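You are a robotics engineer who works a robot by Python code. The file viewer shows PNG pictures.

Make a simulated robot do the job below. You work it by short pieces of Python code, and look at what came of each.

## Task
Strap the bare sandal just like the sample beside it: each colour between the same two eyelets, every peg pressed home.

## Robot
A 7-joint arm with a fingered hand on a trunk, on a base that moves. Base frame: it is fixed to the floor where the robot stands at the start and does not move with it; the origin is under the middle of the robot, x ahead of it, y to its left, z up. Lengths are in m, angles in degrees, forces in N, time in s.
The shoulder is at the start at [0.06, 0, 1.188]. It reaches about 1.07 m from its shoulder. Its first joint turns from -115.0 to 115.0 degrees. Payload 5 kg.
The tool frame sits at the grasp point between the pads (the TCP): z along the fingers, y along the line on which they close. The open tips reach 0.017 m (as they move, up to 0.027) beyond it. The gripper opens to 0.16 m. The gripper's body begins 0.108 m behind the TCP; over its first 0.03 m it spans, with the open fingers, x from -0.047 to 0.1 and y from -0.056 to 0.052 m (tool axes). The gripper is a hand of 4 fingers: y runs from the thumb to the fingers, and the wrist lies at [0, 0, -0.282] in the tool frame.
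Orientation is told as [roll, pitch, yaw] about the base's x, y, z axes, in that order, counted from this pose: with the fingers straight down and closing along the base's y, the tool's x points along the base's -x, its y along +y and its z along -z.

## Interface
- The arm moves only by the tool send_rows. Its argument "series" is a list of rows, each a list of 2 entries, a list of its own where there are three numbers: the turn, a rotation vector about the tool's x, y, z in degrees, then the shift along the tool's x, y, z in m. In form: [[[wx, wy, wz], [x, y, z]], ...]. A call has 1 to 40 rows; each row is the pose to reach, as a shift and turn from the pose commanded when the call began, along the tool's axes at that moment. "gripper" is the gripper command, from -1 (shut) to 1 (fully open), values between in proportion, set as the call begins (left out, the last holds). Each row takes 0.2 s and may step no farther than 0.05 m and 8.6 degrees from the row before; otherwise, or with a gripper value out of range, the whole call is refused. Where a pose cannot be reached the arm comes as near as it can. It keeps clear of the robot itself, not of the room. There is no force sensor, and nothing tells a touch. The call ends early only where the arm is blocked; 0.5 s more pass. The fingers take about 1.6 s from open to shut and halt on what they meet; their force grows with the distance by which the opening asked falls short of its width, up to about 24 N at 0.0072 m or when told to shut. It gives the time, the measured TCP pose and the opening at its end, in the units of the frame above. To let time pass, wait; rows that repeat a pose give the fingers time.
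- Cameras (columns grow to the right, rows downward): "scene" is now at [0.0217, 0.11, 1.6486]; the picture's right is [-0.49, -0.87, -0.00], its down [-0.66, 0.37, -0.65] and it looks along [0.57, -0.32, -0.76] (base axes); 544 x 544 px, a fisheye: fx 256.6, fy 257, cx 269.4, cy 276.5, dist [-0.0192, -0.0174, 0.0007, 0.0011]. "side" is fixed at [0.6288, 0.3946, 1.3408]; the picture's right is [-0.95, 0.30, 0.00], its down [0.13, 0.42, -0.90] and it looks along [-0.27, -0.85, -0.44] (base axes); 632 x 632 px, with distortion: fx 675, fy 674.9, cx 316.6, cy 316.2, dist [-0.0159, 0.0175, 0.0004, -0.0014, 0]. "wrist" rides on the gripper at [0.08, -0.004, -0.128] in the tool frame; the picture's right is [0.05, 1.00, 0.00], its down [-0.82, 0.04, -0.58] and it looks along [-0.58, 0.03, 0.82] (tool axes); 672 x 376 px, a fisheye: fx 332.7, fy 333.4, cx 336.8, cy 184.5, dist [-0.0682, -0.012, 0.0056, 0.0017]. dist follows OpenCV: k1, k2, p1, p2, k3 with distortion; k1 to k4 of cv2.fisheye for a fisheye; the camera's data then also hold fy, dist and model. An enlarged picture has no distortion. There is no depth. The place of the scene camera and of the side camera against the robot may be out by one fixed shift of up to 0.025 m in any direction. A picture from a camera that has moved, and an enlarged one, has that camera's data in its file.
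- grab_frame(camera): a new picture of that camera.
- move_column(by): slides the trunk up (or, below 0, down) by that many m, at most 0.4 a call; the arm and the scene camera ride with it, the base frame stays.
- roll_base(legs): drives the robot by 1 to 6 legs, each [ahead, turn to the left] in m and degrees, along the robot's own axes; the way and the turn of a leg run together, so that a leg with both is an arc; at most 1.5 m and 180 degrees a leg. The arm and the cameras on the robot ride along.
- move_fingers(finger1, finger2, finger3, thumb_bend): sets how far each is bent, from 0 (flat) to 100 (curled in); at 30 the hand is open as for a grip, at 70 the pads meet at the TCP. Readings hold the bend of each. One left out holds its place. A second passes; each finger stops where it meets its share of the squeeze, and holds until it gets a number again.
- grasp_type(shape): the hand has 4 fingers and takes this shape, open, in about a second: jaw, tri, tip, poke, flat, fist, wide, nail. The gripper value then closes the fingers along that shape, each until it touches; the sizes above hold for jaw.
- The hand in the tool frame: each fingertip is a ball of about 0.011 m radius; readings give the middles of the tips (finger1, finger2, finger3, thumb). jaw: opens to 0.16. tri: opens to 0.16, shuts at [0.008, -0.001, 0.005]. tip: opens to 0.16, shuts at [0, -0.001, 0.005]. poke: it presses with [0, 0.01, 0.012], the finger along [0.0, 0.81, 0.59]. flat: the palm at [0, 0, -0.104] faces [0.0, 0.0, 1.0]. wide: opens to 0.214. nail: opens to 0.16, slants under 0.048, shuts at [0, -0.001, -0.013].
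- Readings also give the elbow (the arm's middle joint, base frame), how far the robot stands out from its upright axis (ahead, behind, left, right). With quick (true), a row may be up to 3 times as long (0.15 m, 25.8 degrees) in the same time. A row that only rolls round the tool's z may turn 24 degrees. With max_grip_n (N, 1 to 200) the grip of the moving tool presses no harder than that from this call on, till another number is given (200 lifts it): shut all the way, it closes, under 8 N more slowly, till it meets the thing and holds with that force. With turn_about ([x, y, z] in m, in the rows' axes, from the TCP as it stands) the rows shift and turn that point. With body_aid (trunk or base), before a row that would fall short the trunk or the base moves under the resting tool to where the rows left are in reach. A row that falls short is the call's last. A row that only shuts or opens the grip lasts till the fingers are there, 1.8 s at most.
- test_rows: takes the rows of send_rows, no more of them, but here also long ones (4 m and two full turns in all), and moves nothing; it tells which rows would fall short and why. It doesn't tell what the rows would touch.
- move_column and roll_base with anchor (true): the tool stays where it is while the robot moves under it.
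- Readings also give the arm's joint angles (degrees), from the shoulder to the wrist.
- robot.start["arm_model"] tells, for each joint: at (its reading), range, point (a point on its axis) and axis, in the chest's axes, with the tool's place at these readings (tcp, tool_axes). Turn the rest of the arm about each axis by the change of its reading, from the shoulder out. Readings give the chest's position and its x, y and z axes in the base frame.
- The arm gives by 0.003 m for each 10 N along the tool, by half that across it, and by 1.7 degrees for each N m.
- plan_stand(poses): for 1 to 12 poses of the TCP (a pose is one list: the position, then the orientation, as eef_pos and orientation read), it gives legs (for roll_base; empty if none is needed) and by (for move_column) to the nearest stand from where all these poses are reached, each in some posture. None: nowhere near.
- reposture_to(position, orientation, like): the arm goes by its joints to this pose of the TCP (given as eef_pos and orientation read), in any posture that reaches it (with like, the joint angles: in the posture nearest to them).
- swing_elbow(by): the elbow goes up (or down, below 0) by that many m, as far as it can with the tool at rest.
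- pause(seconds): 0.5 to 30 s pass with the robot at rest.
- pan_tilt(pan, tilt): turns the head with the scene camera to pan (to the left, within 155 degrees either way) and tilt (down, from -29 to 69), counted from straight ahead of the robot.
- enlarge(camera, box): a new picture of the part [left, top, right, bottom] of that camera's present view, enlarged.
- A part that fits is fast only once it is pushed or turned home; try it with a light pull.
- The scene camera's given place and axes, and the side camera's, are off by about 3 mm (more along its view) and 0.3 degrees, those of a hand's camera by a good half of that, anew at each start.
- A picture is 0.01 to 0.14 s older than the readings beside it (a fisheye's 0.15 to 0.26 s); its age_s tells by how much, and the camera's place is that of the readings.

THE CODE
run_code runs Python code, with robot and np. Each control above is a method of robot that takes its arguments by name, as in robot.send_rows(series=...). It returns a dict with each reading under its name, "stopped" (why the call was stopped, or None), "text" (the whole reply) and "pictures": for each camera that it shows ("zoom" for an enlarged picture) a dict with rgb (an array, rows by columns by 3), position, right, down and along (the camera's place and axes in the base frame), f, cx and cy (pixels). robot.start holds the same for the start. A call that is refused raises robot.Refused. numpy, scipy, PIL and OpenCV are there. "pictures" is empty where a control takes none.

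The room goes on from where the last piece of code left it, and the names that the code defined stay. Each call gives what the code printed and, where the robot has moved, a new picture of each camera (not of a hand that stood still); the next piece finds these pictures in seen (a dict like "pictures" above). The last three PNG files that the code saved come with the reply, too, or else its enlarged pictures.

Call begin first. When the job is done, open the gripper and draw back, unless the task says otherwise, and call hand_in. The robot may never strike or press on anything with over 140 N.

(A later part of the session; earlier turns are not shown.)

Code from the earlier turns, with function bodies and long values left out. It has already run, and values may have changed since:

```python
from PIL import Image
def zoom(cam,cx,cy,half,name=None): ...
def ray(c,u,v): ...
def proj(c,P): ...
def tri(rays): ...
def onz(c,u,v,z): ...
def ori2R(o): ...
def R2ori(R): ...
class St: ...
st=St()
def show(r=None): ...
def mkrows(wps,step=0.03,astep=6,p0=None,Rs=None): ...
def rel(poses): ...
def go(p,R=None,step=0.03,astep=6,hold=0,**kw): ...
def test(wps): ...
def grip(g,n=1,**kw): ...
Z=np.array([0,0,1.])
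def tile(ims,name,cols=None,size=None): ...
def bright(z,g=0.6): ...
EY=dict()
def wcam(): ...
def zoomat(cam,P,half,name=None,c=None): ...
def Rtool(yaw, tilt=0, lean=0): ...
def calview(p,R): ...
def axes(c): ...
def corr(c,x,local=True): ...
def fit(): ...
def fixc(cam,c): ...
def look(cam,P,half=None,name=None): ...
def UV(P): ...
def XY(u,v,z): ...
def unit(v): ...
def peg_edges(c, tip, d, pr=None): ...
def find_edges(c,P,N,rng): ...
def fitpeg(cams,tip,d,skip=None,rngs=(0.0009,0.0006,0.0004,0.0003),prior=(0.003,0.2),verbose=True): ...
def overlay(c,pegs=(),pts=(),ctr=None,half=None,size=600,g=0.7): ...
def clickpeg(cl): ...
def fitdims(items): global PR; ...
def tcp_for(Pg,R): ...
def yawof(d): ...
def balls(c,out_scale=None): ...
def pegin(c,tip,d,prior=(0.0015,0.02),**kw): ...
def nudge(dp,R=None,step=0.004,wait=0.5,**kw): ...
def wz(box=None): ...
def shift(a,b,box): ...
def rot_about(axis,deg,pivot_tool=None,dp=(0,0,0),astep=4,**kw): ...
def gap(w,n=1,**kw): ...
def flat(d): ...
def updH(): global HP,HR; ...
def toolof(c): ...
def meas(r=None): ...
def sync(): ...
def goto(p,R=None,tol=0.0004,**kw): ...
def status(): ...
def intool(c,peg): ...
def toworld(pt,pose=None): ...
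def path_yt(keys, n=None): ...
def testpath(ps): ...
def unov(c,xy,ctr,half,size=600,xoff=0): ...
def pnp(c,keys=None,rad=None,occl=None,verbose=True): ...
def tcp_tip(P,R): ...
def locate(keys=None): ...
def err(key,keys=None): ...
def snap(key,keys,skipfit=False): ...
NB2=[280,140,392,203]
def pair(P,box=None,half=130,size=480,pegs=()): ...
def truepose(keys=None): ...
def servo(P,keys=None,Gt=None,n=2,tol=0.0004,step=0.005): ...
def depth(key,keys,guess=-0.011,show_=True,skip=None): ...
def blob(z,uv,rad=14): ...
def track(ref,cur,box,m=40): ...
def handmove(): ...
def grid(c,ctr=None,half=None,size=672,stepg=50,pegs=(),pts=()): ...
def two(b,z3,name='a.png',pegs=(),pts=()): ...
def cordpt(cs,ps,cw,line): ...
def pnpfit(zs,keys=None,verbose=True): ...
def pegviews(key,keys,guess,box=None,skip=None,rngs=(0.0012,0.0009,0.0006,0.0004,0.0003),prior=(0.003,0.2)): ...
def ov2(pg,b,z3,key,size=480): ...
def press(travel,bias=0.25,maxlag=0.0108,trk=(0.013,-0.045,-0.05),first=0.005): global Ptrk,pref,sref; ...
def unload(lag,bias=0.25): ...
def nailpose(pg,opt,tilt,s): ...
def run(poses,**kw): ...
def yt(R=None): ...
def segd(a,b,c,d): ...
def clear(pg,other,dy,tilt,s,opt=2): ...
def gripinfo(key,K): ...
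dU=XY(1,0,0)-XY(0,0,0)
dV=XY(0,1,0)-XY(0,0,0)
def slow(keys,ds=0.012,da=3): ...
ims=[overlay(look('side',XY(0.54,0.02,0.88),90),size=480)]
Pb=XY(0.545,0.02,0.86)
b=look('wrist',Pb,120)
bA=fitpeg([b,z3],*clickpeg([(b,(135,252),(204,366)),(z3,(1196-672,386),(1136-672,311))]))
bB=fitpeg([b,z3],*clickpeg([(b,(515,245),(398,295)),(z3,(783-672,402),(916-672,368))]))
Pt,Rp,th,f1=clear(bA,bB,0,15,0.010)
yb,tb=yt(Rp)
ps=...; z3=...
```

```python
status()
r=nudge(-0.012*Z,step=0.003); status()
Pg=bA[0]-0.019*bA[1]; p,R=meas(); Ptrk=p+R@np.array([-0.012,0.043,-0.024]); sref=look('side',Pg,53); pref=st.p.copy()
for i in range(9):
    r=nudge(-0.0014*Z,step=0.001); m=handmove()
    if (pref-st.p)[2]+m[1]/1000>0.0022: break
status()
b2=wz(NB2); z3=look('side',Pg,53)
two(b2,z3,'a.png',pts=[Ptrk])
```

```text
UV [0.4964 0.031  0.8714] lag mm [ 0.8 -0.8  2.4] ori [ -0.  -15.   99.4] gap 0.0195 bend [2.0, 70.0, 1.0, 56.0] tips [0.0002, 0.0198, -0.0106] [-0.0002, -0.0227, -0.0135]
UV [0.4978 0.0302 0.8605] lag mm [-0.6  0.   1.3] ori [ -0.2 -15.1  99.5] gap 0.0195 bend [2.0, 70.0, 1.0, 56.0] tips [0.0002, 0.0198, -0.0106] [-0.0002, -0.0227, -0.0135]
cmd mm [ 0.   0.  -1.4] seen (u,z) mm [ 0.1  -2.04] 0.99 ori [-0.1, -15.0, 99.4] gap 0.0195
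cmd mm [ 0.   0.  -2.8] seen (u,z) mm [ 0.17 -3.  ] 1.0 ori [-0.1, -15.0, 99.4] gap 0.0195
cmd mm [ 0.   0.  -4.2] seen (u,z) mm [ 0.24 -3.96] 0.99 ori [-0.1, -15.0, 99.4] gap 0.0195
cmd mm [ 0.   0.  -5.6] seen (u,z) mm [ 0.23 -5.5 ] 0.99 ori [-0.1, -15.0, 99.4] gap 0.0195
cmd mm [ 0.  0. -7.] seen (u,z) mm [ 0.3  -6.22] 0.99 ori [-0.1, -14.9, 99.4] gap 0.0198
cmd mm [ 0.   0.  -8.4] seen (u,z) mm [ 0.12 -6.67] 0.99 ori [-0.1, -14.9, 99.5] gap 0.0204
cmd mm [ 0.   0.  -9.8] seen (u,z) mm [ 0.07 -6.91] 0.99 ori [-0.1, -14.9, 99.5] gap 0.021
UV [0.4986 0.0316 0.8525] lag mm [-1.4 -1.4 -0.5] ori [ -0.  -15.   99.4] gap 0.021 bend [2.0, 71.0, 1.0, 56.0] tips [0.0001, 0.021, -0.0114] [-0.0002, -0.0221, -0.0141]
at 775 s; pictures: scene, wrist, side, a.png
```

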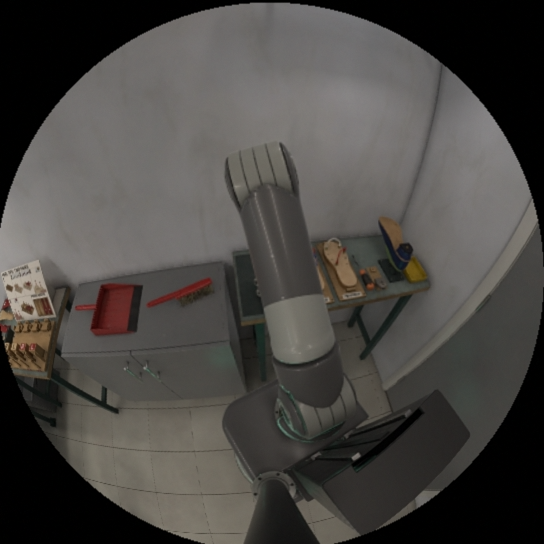

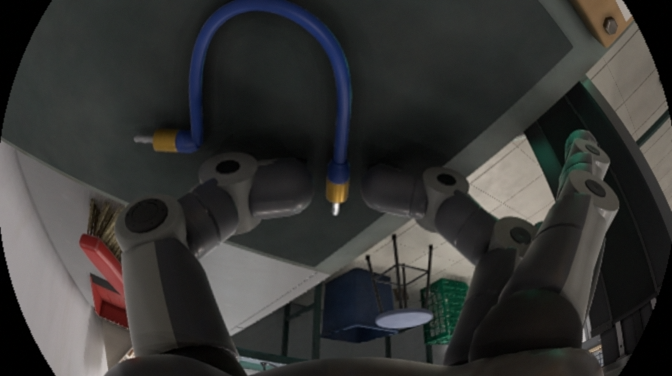

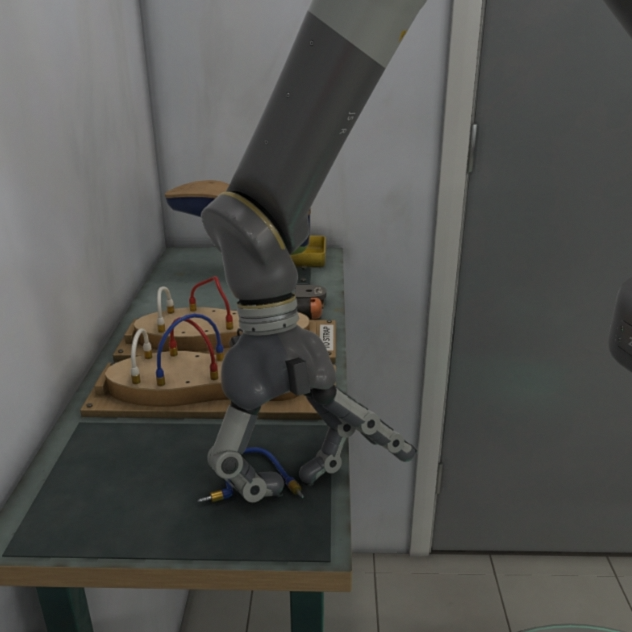

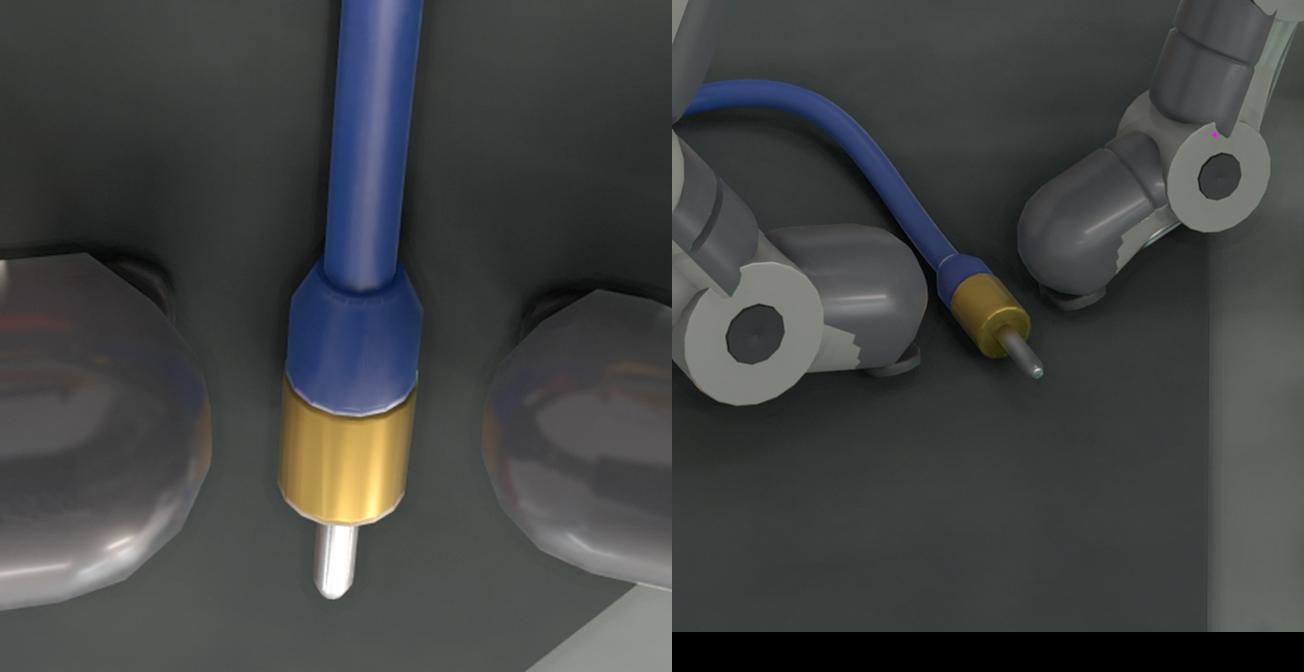

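```python
p,R=toolof(b2)
t=onz(b2,333,596,p[2]+0.0062)
pg=fitpeg([b2],t,bA[1],prior=(0.002,0.03)); it=intool(b2,pg); print(it,'station',it[0][0]/it[1][0],'z at x=0',it[0][2]-it[1][2]*it[0][0]/it[1][0])
o=b2['position']
for zt in (-0.003,-0.004,-0.005):
    for k in np.linspace(0.9,1.1,401):
        t2=R.T@(o+(pg[0]-o)*k-p); s=t2[0]/it[1][0]
        if abs(t2[2]-it[1][2]*s-zt)<0.00004: print(zt,round(k,3),round(s*1000,1)); break
Image.fromarray(overlay(b2,[pg])).save('a.png')
```

```text
fit n [51] med res px 0.47 tipUV [0.4875 0.0528 0.861 ] dUV [-0.4774  0.8726  0.1031]
(array([-0.0253, -0.0004, -0.002 ]), array([-0.9875,  0.0042,  0.1574])) station 0.025582219525340816 z at x=0 -0.006006871820194041
-0.003 1.027 28.6
-0.004 1.018 27.6
-0.005 1.009 26.6
at 775 s; pictures: a.png
```

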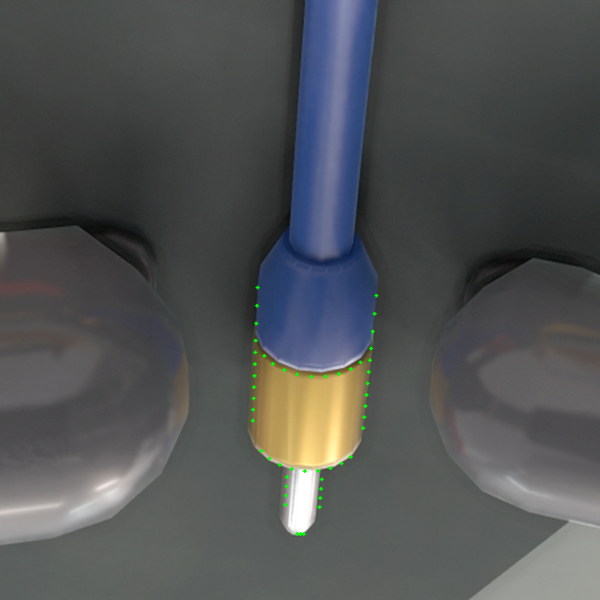

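```python
r=nudge(0.004*Z,step=0.002); r=nudge(0.0025*flat(bA[1]),step=0.002); r=nudge(-0.0034*Z,step=0.001); status()
b0=wz(NB2)
r=grip(-1,1,max_grip_n=5); st.last=robot.pause(seconds=0.5); status()
b1=wz(NB2)
r=nudge(0.006*Z,step=0.003); status()
r=grip(-1,1,max_grip_n=14); st.last=robot.pause(seconds=0.5); status()
r=nudge(0.012*Z,step=0.003); status()
b2=wz(NB2); z3=look('side',st.p,53)
tile([overlay(b0,size=400),overlay(b1,size=400),overlay(b2,size=400),overlay(z3,size=400)],'a.png',size=400)
```

```text
UV [0.4963 0.0331 0.8527] lag mm [-0.3 -0.7 -0. ] ori [ -0.  -15.   99.4] gap 0.0206 bend [2.0, 71.0, 1.0, 56.0] tips [-0.0002, 0.0196, -0.0117] [0.0003, -0.0215, -0.0136]
UV [0.4967 0.0329 0.8531] lag mm [-0.6 -0.4 -0.5] ori [  0.1 -15.   99.4] gap 0.0052 bend [7.0, 74.0, 5.0, 87.0] tips [0.0003, 0.0107, -0.0127] [-0.0004, -0.017, -0.0154]
UV [0.4962 0.0321 0.8557] lag mm [-0.1  0.3  2.9] ori [  0.  -15.   99.5] gap 0.004 bend [15.0, 74.0, 15.0, 86.0] tips [-0.0003, 0.0101, -0.012] [-0.0003, -0.0159, -0.0142]
UV [0.4958 0.032  0.8558] lag mm [0.2 0.5 2.8] ori [  0.1 -15.   99.4] gap 0.0031 bend [25.0, 74.0, 26.0, 87.0] tips [-0.0007, 0.0095, -0.0118] [-0.0003, -0.0159, -0.0142]
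UV [0.4958 0.0327 0.8677] lag mm [ 0.2 -0.3  3. ] ori [ -0.  -15.   99.5] gap 0.0009 bend [27.0, 74.0, 28.0, 60.0] tips [-0.0007, 0.0101, -0.0121] [-0.0001, -0.0164, -0.0131]
at 784 s; pictures: scene, wrist, side, a.png
```

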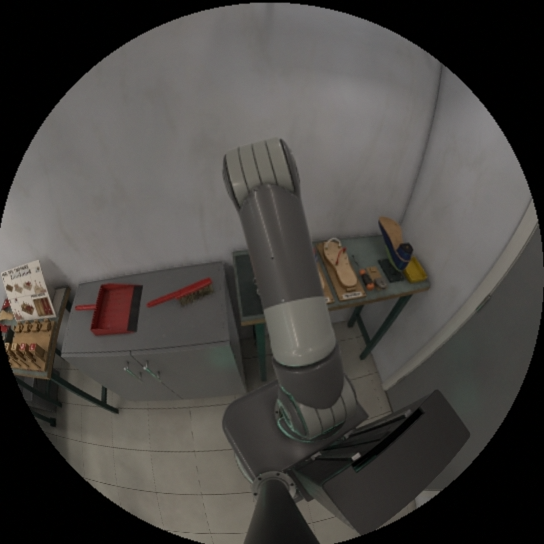

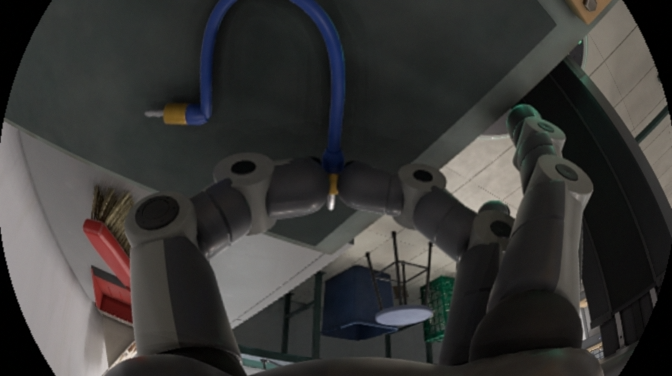

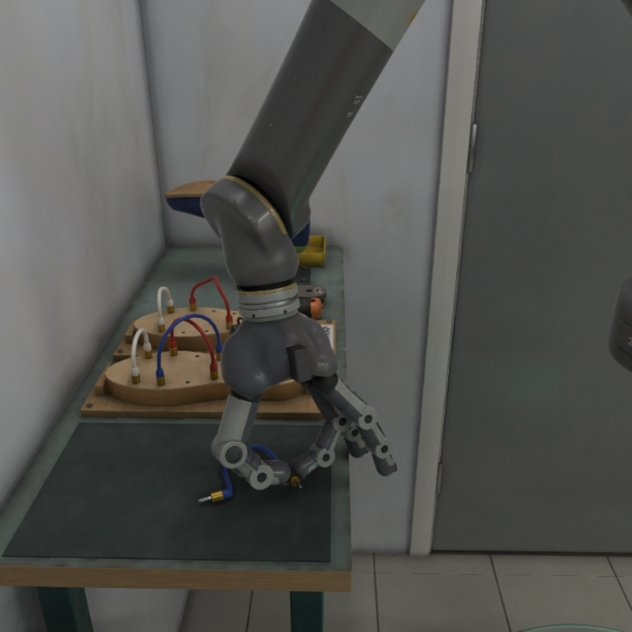

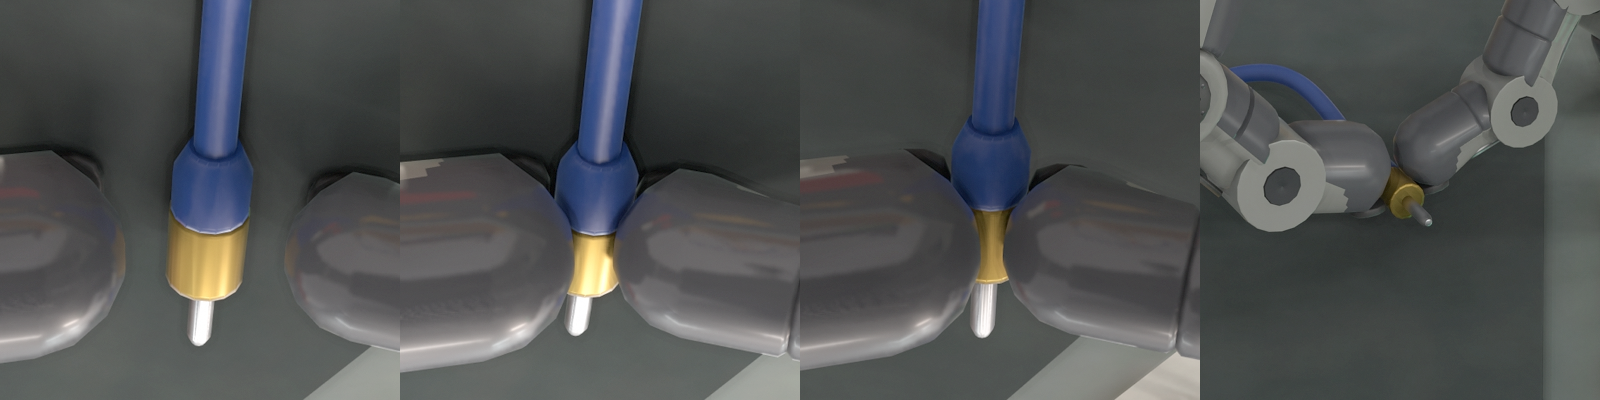

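```python
y0,t0=yt()
ps=slow([(st.p,y0,t0),(XY(0.505,0.028,0.895),102,0),(XY(0.525,0.015,0.93),120,-32),(XY(0.55,0.01,0.94),150,-62)],ds=0.008,da=4)
print(len(ps))
if testpath(ps):
    h=len(ps)//2
    r=run(ps[:h]); st.last=robot.pause(seconds=0.5); i1=overlay(wz(NB2),size=480)
    r=run(ps[h:]); st.last=robot.pause(seconds=0.5); status(); print(st.last['elbow'])
    tile([i1,overlay(wz(NB2),size=480),overlay(look('side',st.p,120),size=480)],'a.png',size=480)
```

```text
25
would fall short: row 22, 23, 24, 25 (row 22: joint 4 at its end (1 is at the shoulder); short by 0.002 m and 5.0 degrees; the last pose is in reach with the trunk moved by 0.1 m; with body_aid the robot looks for a place from which the rows are in reach)
fingertips at the last pose, as now bent (base frame): [[0.49, -0.261, 0.963], [0.507, -0.174, 0.944], [0.464, -0.246, 0.911], [0.518, -0.15, 0.945]]
at 784 s; pictures: scene, wrist, side
```

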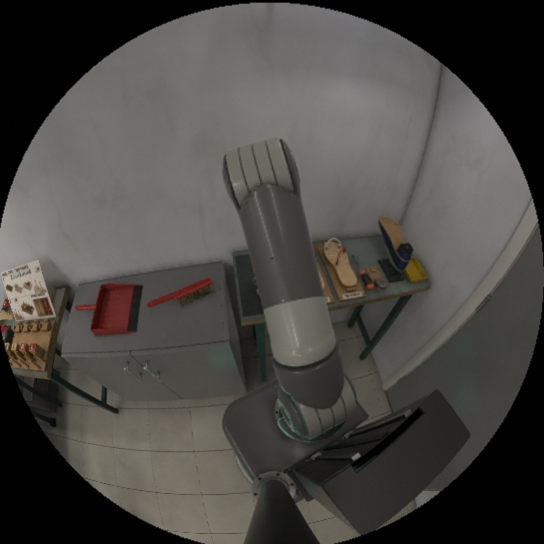

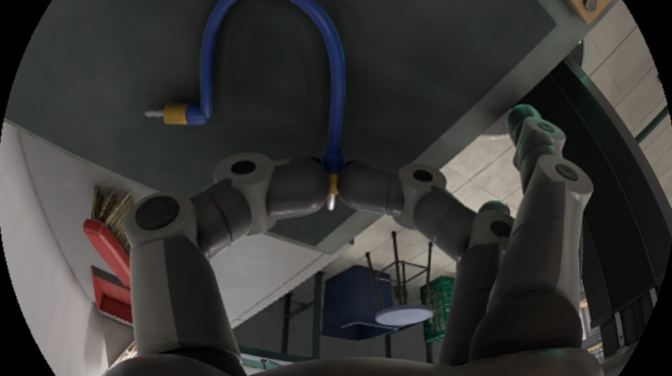

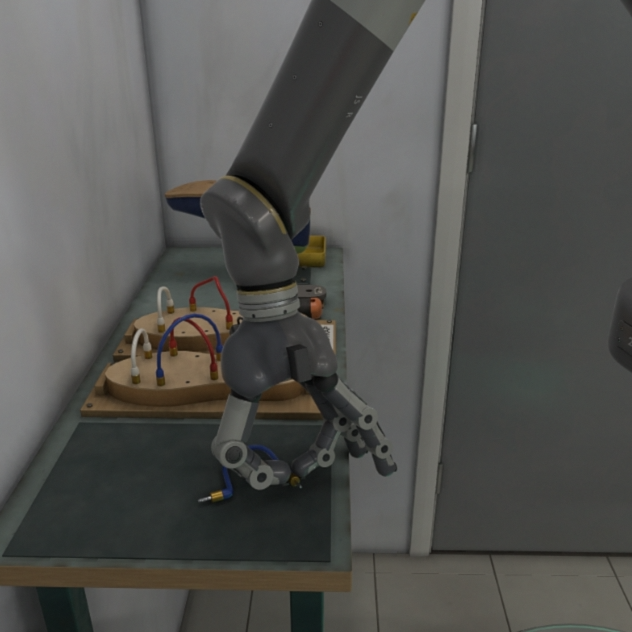

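```python
ps=slow([(st.p,y0,t0),(XY(0.51,0.028,0.895),104,0),(XY(0.545,0.018,0.93),132,-30),(XY(0.59,0.015,0.945),176,-60)],ds=0.008,da=4)
print(len(ps))
if testpath(ps):
    h=len(ps)//2
    r=run(ps[:h]); st.last=robot.pause(seconds=0.5); i1=overlay(wz(NB2),size=480)
    r=run(ps[h:]); st.last=robot.pause(seconds=0.5); status(); print(st.last['elbow'])
    tile([i1,overlay(wz(NB2),size=480),overlay(look('side',st.p,120),size=480)],'a.png',size=480)
```

```text
29
every row is in reach
fingertips at the last pose, as now bent (base frame): [[0.573, -0.273, 0.967], [0.55, -0.188, 0.949], [0.542, -0.271, 0.916], [0.55, -0.161, 0.95]]
UV [0.5888 0.0142 0.9434] lag mm [-1.1 -0.4  2.9] ori [  0.1  59.9 176.2] gap 0.0004 bend [27.0, 74.0, 27.0, 60.0] tips [-0.0007, 0.0101, -0.0121] [-0.0005, -0.0153, -0.0137]
[0.328, -0.0177, 1.4537]
at 792 s; pictures: scene, wrist, side, a.png
```

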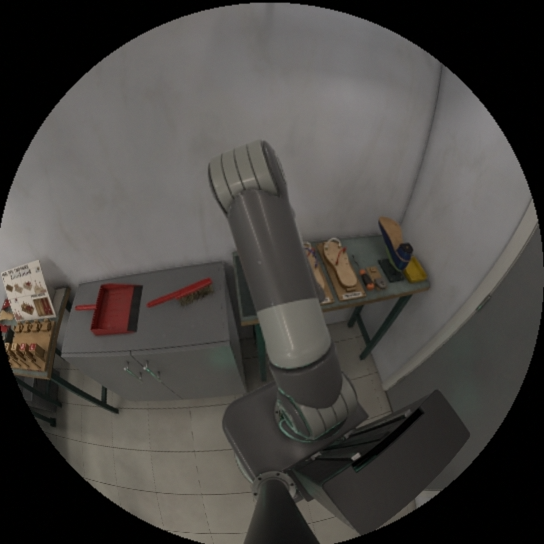

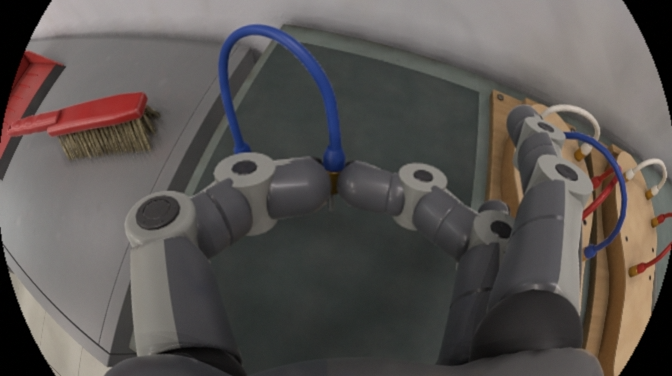

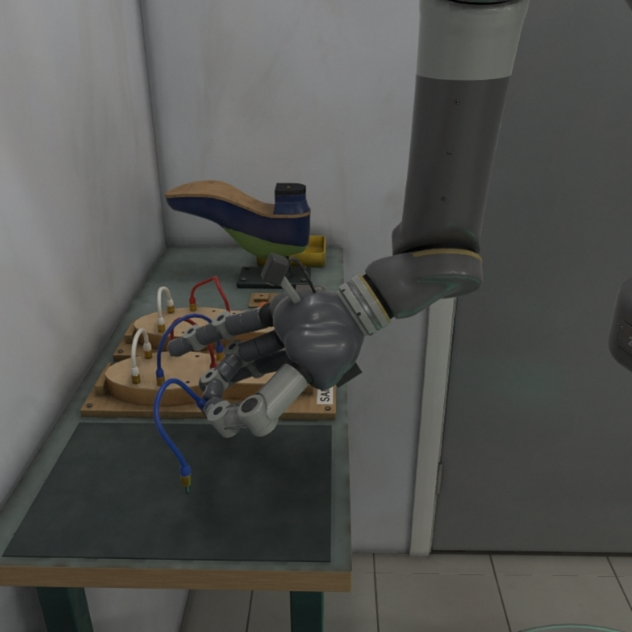

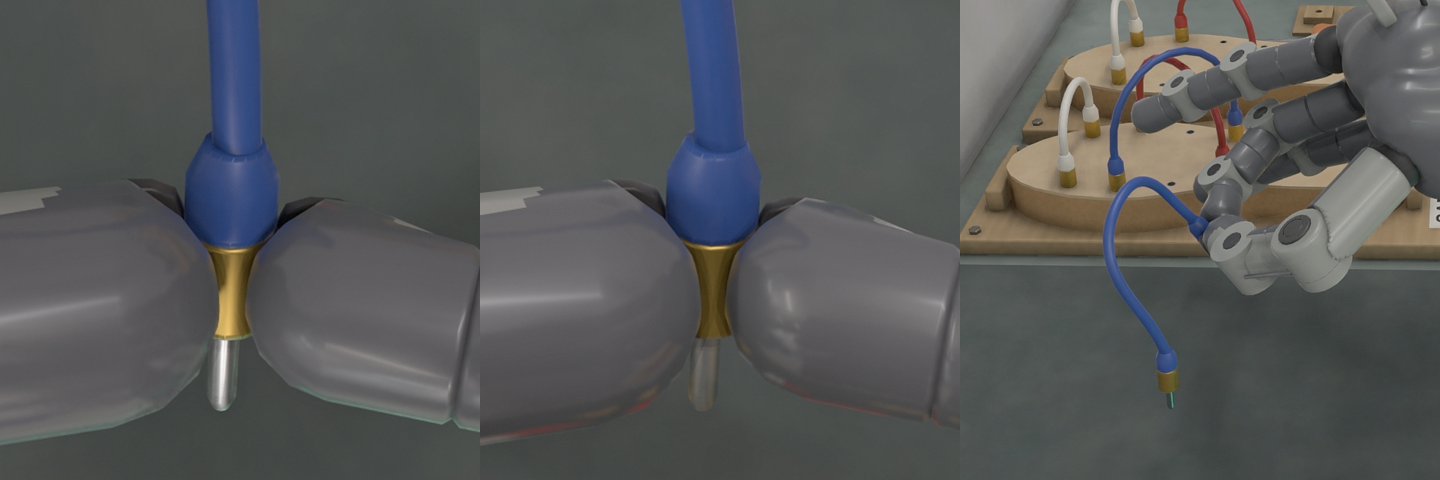

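```python
ps=slow([(st.p,176,-60),(XY(0.615,0.005,1.0),188,-70),(XY(0.62,-0.02,1.09),192,-76)],ds=0.010,da=3)
ps2=slow([(XY(0.62,-0.02,1.09),192,-76),(XY(0.605,-0.26,1.09),192,-76)],ds=0.012,da=3)
if testpath(ps+ps2):
    r=run(ps); st.last=robot.pause(seconds=0.5); status(); print(st.last['elbow'])
    b=wz(NB2); p,R=toolof(b); z3=look('side',p-0.01*Z,75)
    g=(np.array([-0.0225,-0.0027,-0.0035]),unit([-1,0.008,-0.05]))
    pg=fitpeg([b,z3],*toworld(g,(p,R)),rngs=(0.0012,0.0009,0.0006,0.0004,0.0003)); print(intool(b,pg))
    two(b,z3,'a.png',pegs=[pg])
```

```text
every row is in reach
fingertips at the last pose, as now bent (base frame): [[0.517, -0.532, 1.117], [0.477, -0.455, 1.092], [0.503, -0.535, 1.059], [0.47, -0.431, 1.092]]
UV [ 0.6188 -0.0209  1.0902] lag mm [-1.1 -0.2  1.1] ori [   0.7   76.  -167.1] gap 0.0004 bend [27.0, 74.0, 27.0, 60.0] tips [-0.0007, 0.0101, -0.0121] [0.0, -0.0146, -0.0142]
[0.2651, -0.0745, 1.493]
fit n [33, 38] med res px 0.31 tipUV [ 0.6104 -0.0228  1.0699] dUV [-0.2168 -0.1305 -0.9674]
(array([-0.0217, -0.0028, -0.0029]), array([-0.9999, -0.0038, -0.0111]))
at 797 s; pictures: scene, wrist, side, a.png
```

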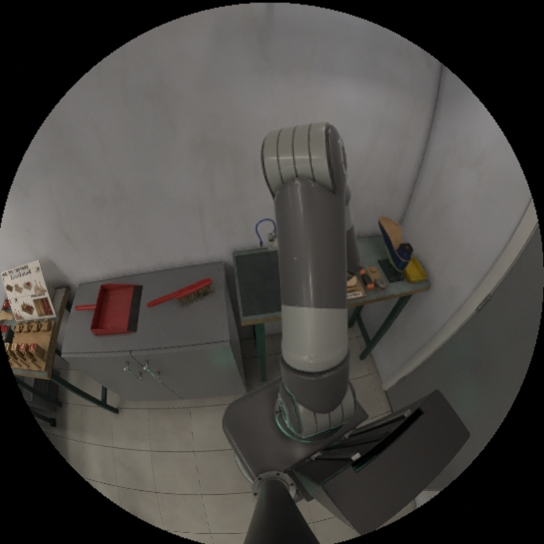

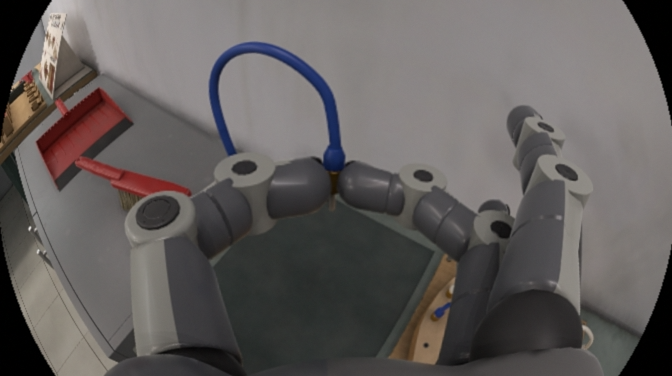

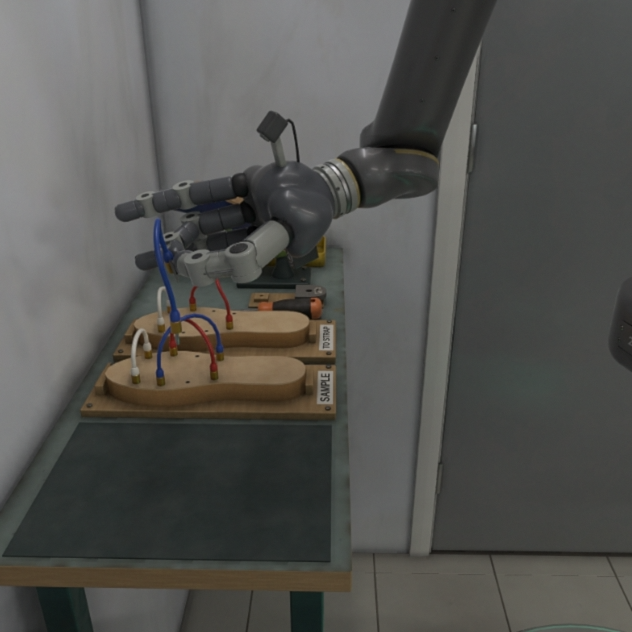

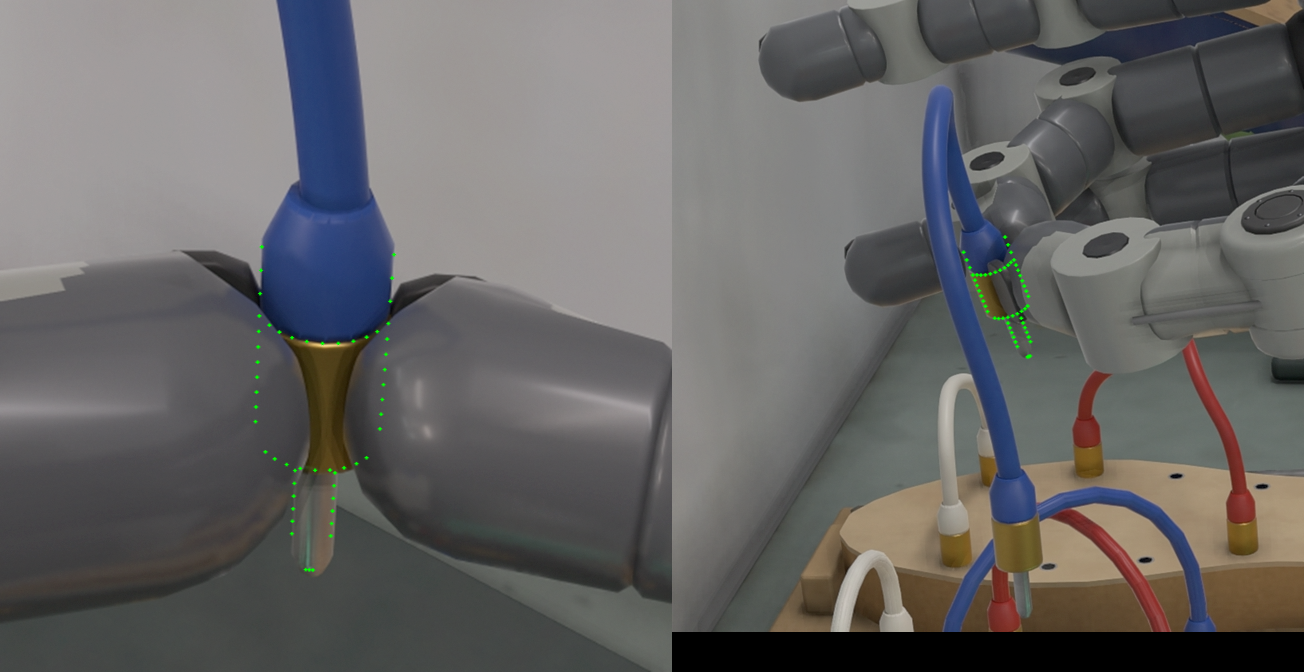

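```python
PT=intool(b,pg)
cs=fixc('side',robot.grab_frame(camera='side')['pictures']['side'])
def intoolplane(px,P,Rr,y=0.0):
    o,d=ray(cs,*px); o_=Rr.T@(o-P); d_=Rr.T@d; return (o_+d_*(y-o_[1])/d_[1]).round(4)
for y in (-0.012,0,0.012):
    print(y,[intoolplane(px,XY(0.6622,0.0424,0.8595),Rtool(27.9,0),y) for px in [(50,384),(58,417)]],[intoolplane(px,XY(0.5752,-0.2593,0.9328),Rtool(135,-55),y) for px in [(357,303),(335,313)]])
z4=look('side',XY(0.52,-0.41,0.875),60); z5=look('scene',XY(0.52,-0.45,0.875),50)
two(z5,z4,'a.png')
```

```text
-0.012 [array([-0.0583, -0.012 , -0.1537]), array([-0.0574, -0.012 , -0.1176])] [array([-0.0617, -0.012 , -0.1649]), array([-0.0612, -0.012 , -0.1284])]
0 [array([-0.0629,  0.    , -0.161 ]), array([-0.0619,  0.    , -0.1257])] [array([-0.0637,  0.    , -0.1571]), array([-0.0633, -0.    , -0.12  ])]
0.012 [array([-0.0674,  0.012 , -0.1683]), array([-0.0665,  0.012 , -0.1338])] [array([-0.0658,  0.012 , -0.1493]), array([-0.0654,  0.012 , -0.1116])]
at 797 s; pictures: a.png
```

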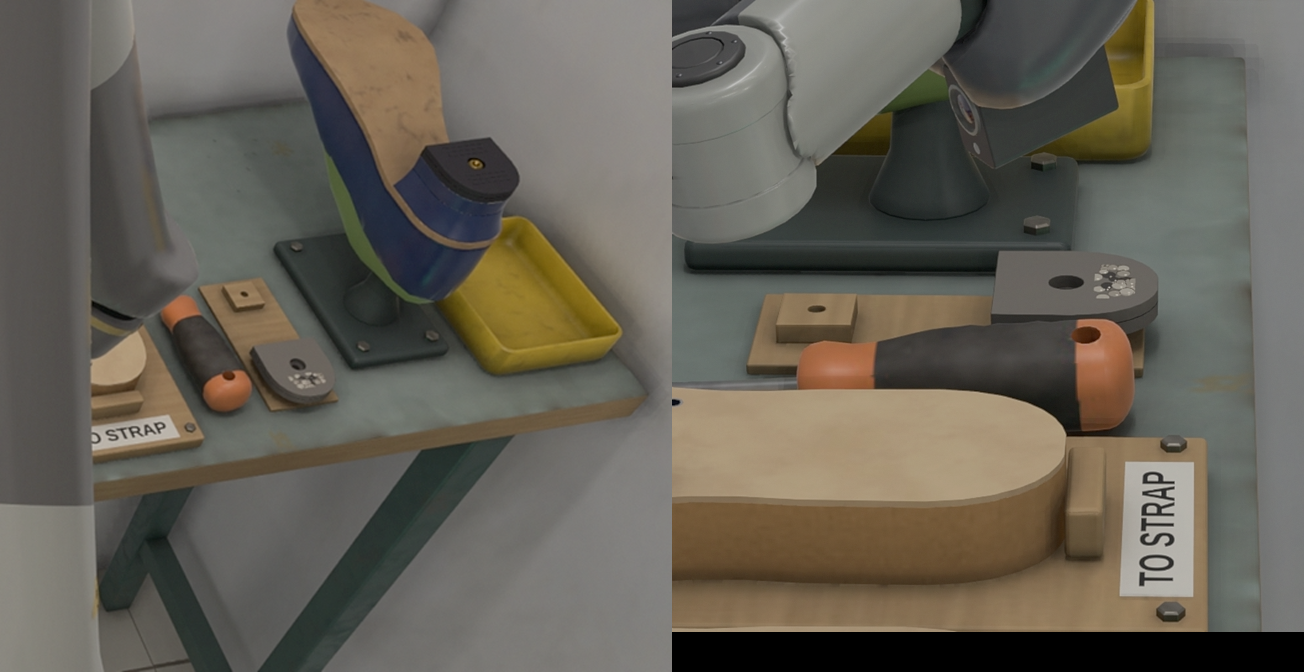

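```python
Ri=Rtool(197,-71)
P1=tcp_tip(EY['R4']+0.016*dV-0.004*dU+0.075*Z,Ri); print(UV(P1))
ps=slow([(st.p,192,-76),(XY(0.607,-0.27,1.09),194,-75),(P1+0.06*Z,197,-71),(P1,197,-71)],ds=0.011,da=3)
for p_,R_ in ps[-1:]: print('wrist',UV(p_+R_@np.array([0,0,-0.282])))
if testpath(ps):
    r=run(ps); st.last=robot.pause(seconds=1.0); status(); print(st.last['elbow'])
    b=wz([150,0,526,376]); z3=look('side',EY['R4']+0.06*Z+0.03*dV,80)
    two(b,z3,'a.png',pegs=[toworld(PT,toolof(b))],pts=[EY[k] for k in ['L2','L3','R3','R4']])
```

```text
[ 0.6096 -0.2977  0.985 ]
wrist [ 0.3939 -0.4545  1.0768]
every row is in reach
fingertips at the last pose, as now bent (base frame): [[0.519, -0.566, 1.011], [0.47, -0.493, 0.988], [0.5, -0.572, 0.955], [0.46, -0.47, 0.989]]
UV [ 0.6088 -0.2975  0.9844] lag mm [-1.4 -1.3  1.9] ori [   0.3   71.1 -162.8] gap 0.0004 bend [27.0, 74.0, 27.0, 60.0] tips [-0.0007, 0.0101, -0.0121] [0.0, -0.0173, -0.0128]
[0.2601, -0.279, 1.354]
at 805 s; pictures: scene, wrist, side, a.png
```

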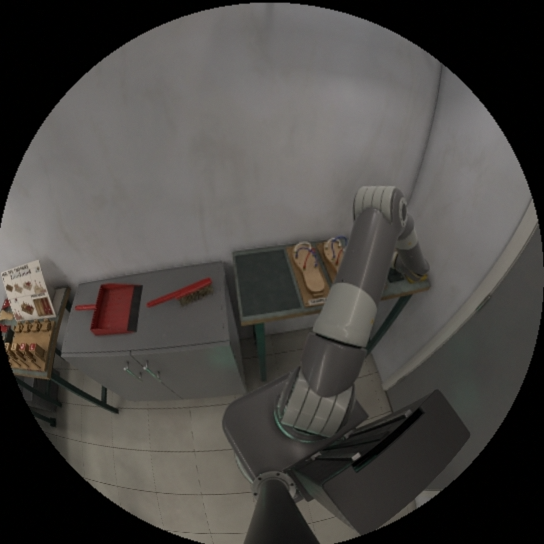

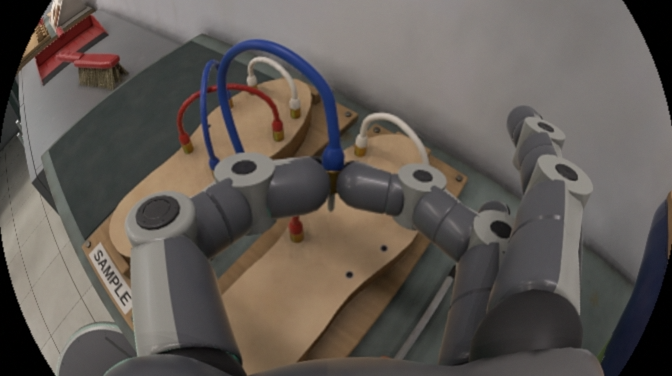

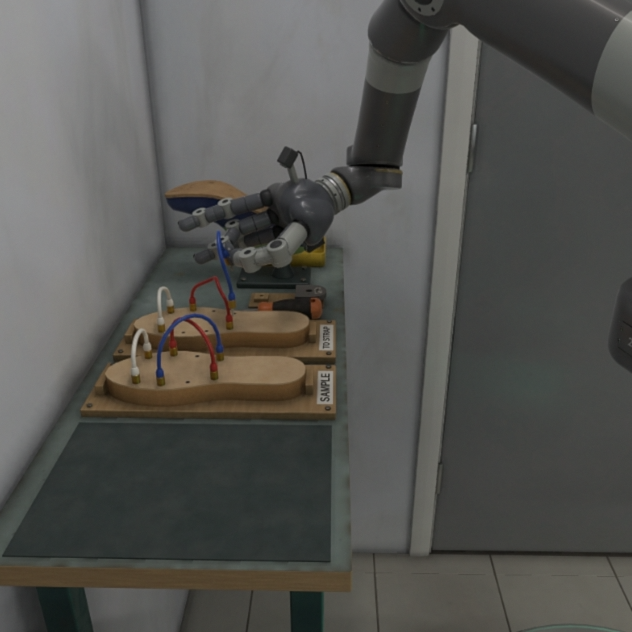

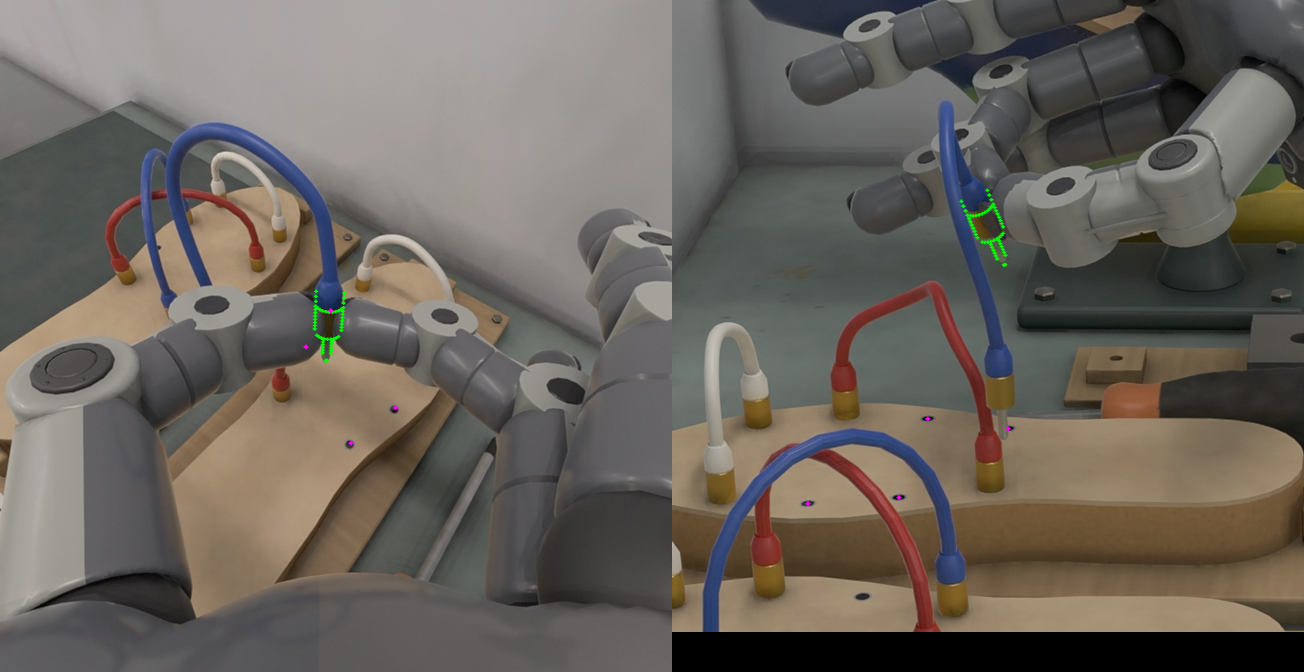

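```python
r=nudge(-0.045*Z,step=0.006); status()
i1=overlay(look('side',EY['R4']+0.03*Z+0.03*dV,60),size=480)
r=go(tcp_tip(EY['R4']+0.022*Z,Ri)+st.off,Ri,step=0.003); st.last=robot.pause(seconds=0.7); status(); print(st.last['elbow'])
K=['R3','R4']
e,ims=snap('R4',K)
tile([i1,overlay(look('side',EY['R4']+0.02*Z+0.03*dV,60),size=480),overlay(wz([230,100,440,310]),size=480)],'b.png',size=480)
tile(ims,'a.png',size=480)
```

```text
UV [ 0.6105 -0.2972  0.9402] lag mm [-3.2 -1.7  1.1] ori [  -0.1   71.2 -163.1] gap 0.0004 bend [27.0, 74.0, 27.0, 60.0] tips [-0.0007, 0.0101, -0.0121] [0.0, -0.0173, -0.0128]
UV [ 0.6156 -0.3125  0.93  ] lag mm [-2.  -1.2  2. ] ori [   0.1   71.2 -163. ] gap 0.0004 bend [27.0, 74.0, 27.0, 60.0] tips [-0.0007, 0.0101, -0.0121] [0.0, -0.0173, -0.0128]
[0.2593, -0.3028, 1.3066]
pnp [['R4']] maxres 0.0 dx mm [ 0.6 -0.7  0.1]
tip-eyelet mm [ 2.97  1.14 20.35] dir [-0.2713 -0.193  -0.943 ]
at 810 s; pictures: scene, wrist, side, b.png, a.png
```

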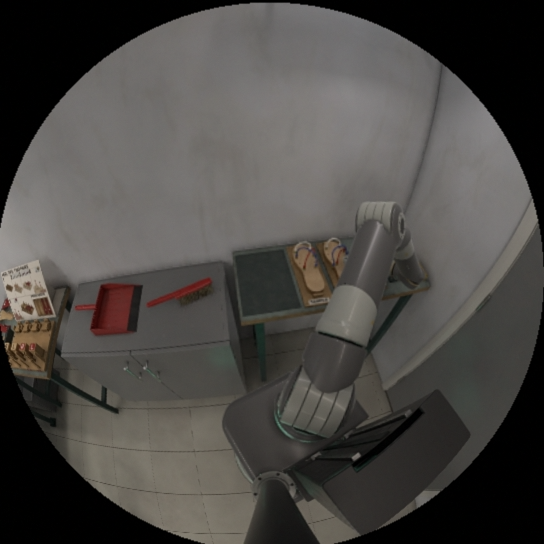

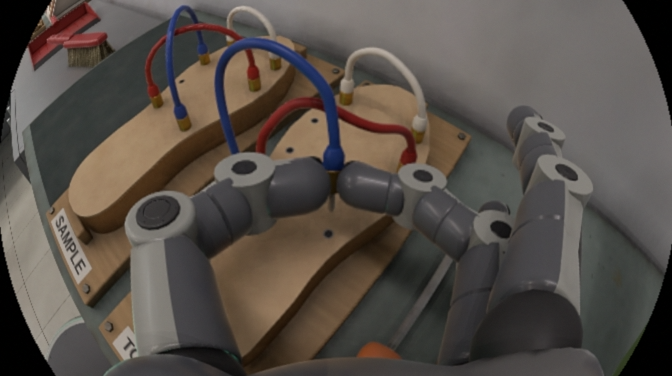

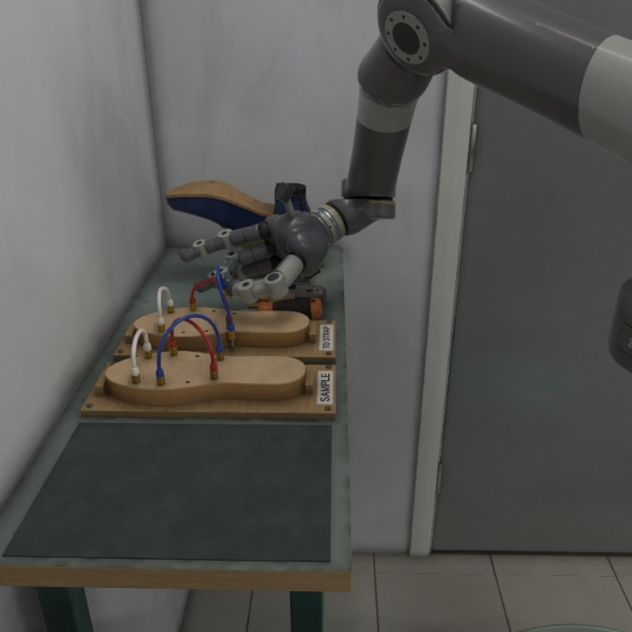

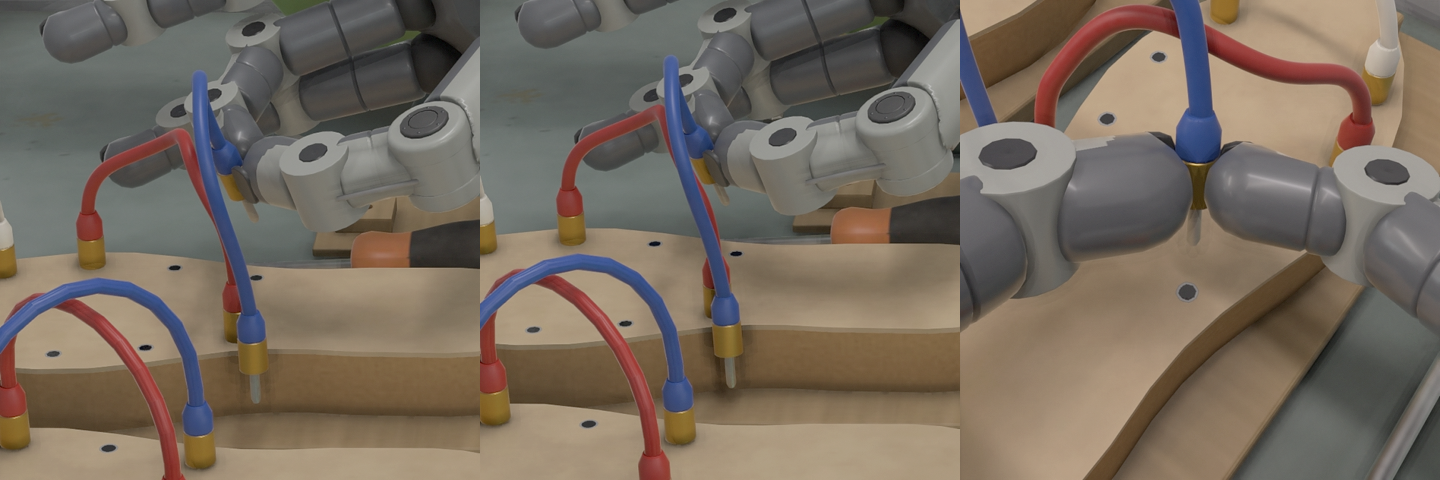

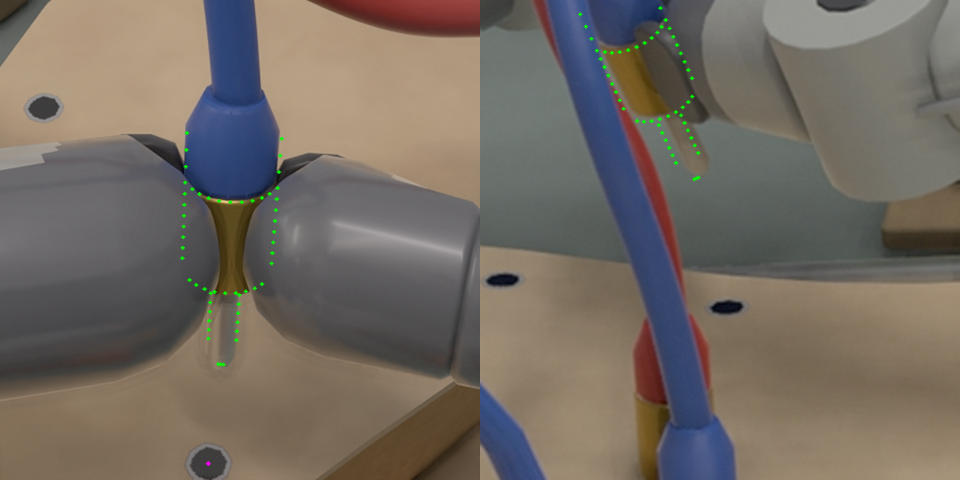

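```python
K=['R4','L2','L3']
def refit(key,K,skip=None):
    global PT
    x,ze=locate(K); b=corr(wz([280,150,392,213]),x); z3=look('side',EY[key]+0.015*Z,53)
    pg=fitpeg([b,z3],*toworld(PT,toolof(b)),rngs=(0.0012,0.0009,0.0006,0.0004,0.0003),skip=skip); PT=intool(b,pg)
    e=pg[0]-EY[key]; print('in hand',PT,'tip-eyelet',np.round(UV(e)*1000,2))
    return e,pg,[overlay(b,[pg],[EY[key]],size=480),overlay(z3,[pg],[EY[key]],ctr=EY[key]+0.012*Z,half=130,size=480)]
e,pg,ims=refit('R4',K)
r=nudge(-e+0.009*Z,step=0.003)
e,pg,ims=refit('R4',K)
r=nudge(-e+0.003*Z,step=0.002)
e,pg,ims=refit('R4',K)
tile(ims+[overlay(look('side',EY['R4']+0.02*Z+0.03*dV,60),size=480)],'a.png',size=480)
```

```text
pnp [['R4', 'L2', 'L3']] maxres 0.2 dx mm [ 0.8 -0.8 -0.6]
fit n [34, 41] med res px 0.28 tipUV [ 0.6061 -0.3165  0.9118] dUV [-0.2919 -0.2134 -0.9323]
in hand (array([-0.0216, -0.0029, -0.0036]), array([-0.9991,  0.0003, -0.0418])) tip-eyelet [ 2.09  0.69 21.33]
pnp [['R4', 'L2', 'L3']] maxres 0.2 dx mm [ 0.4 -1.1 -1.9]
fit n [35, 38] med res px 0.27 tipUV [ 0.6038 -0.3178  0.9005] dUV [-0.3049 -0.2138 -0.9281]
in hand (array([-0.0216, -0.0031, -0.004 ]), array([-0.9985, -0.0059, -0.0541])) tip-eyelet [-0.21 -0.58 10.03]
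pnp [['R4', 'L2', 'L3']] maxres 1.4 dx mm [-0.6 -1.3  0.1]
fit n [35, 25] med res px 0.46 tipUV [ 0.6049 -0.3169  0.8921] dUV [-0.3068 -0.219  -0.9262]
in hand (array([-0.0219, -0.0031, -0.0036]), array([-0.9984, -0.0052, -0.0569])) tip-eyelet [0.81 0.31 1.66]
at 813 s; pictures: scene, wrist, side, a.png
```

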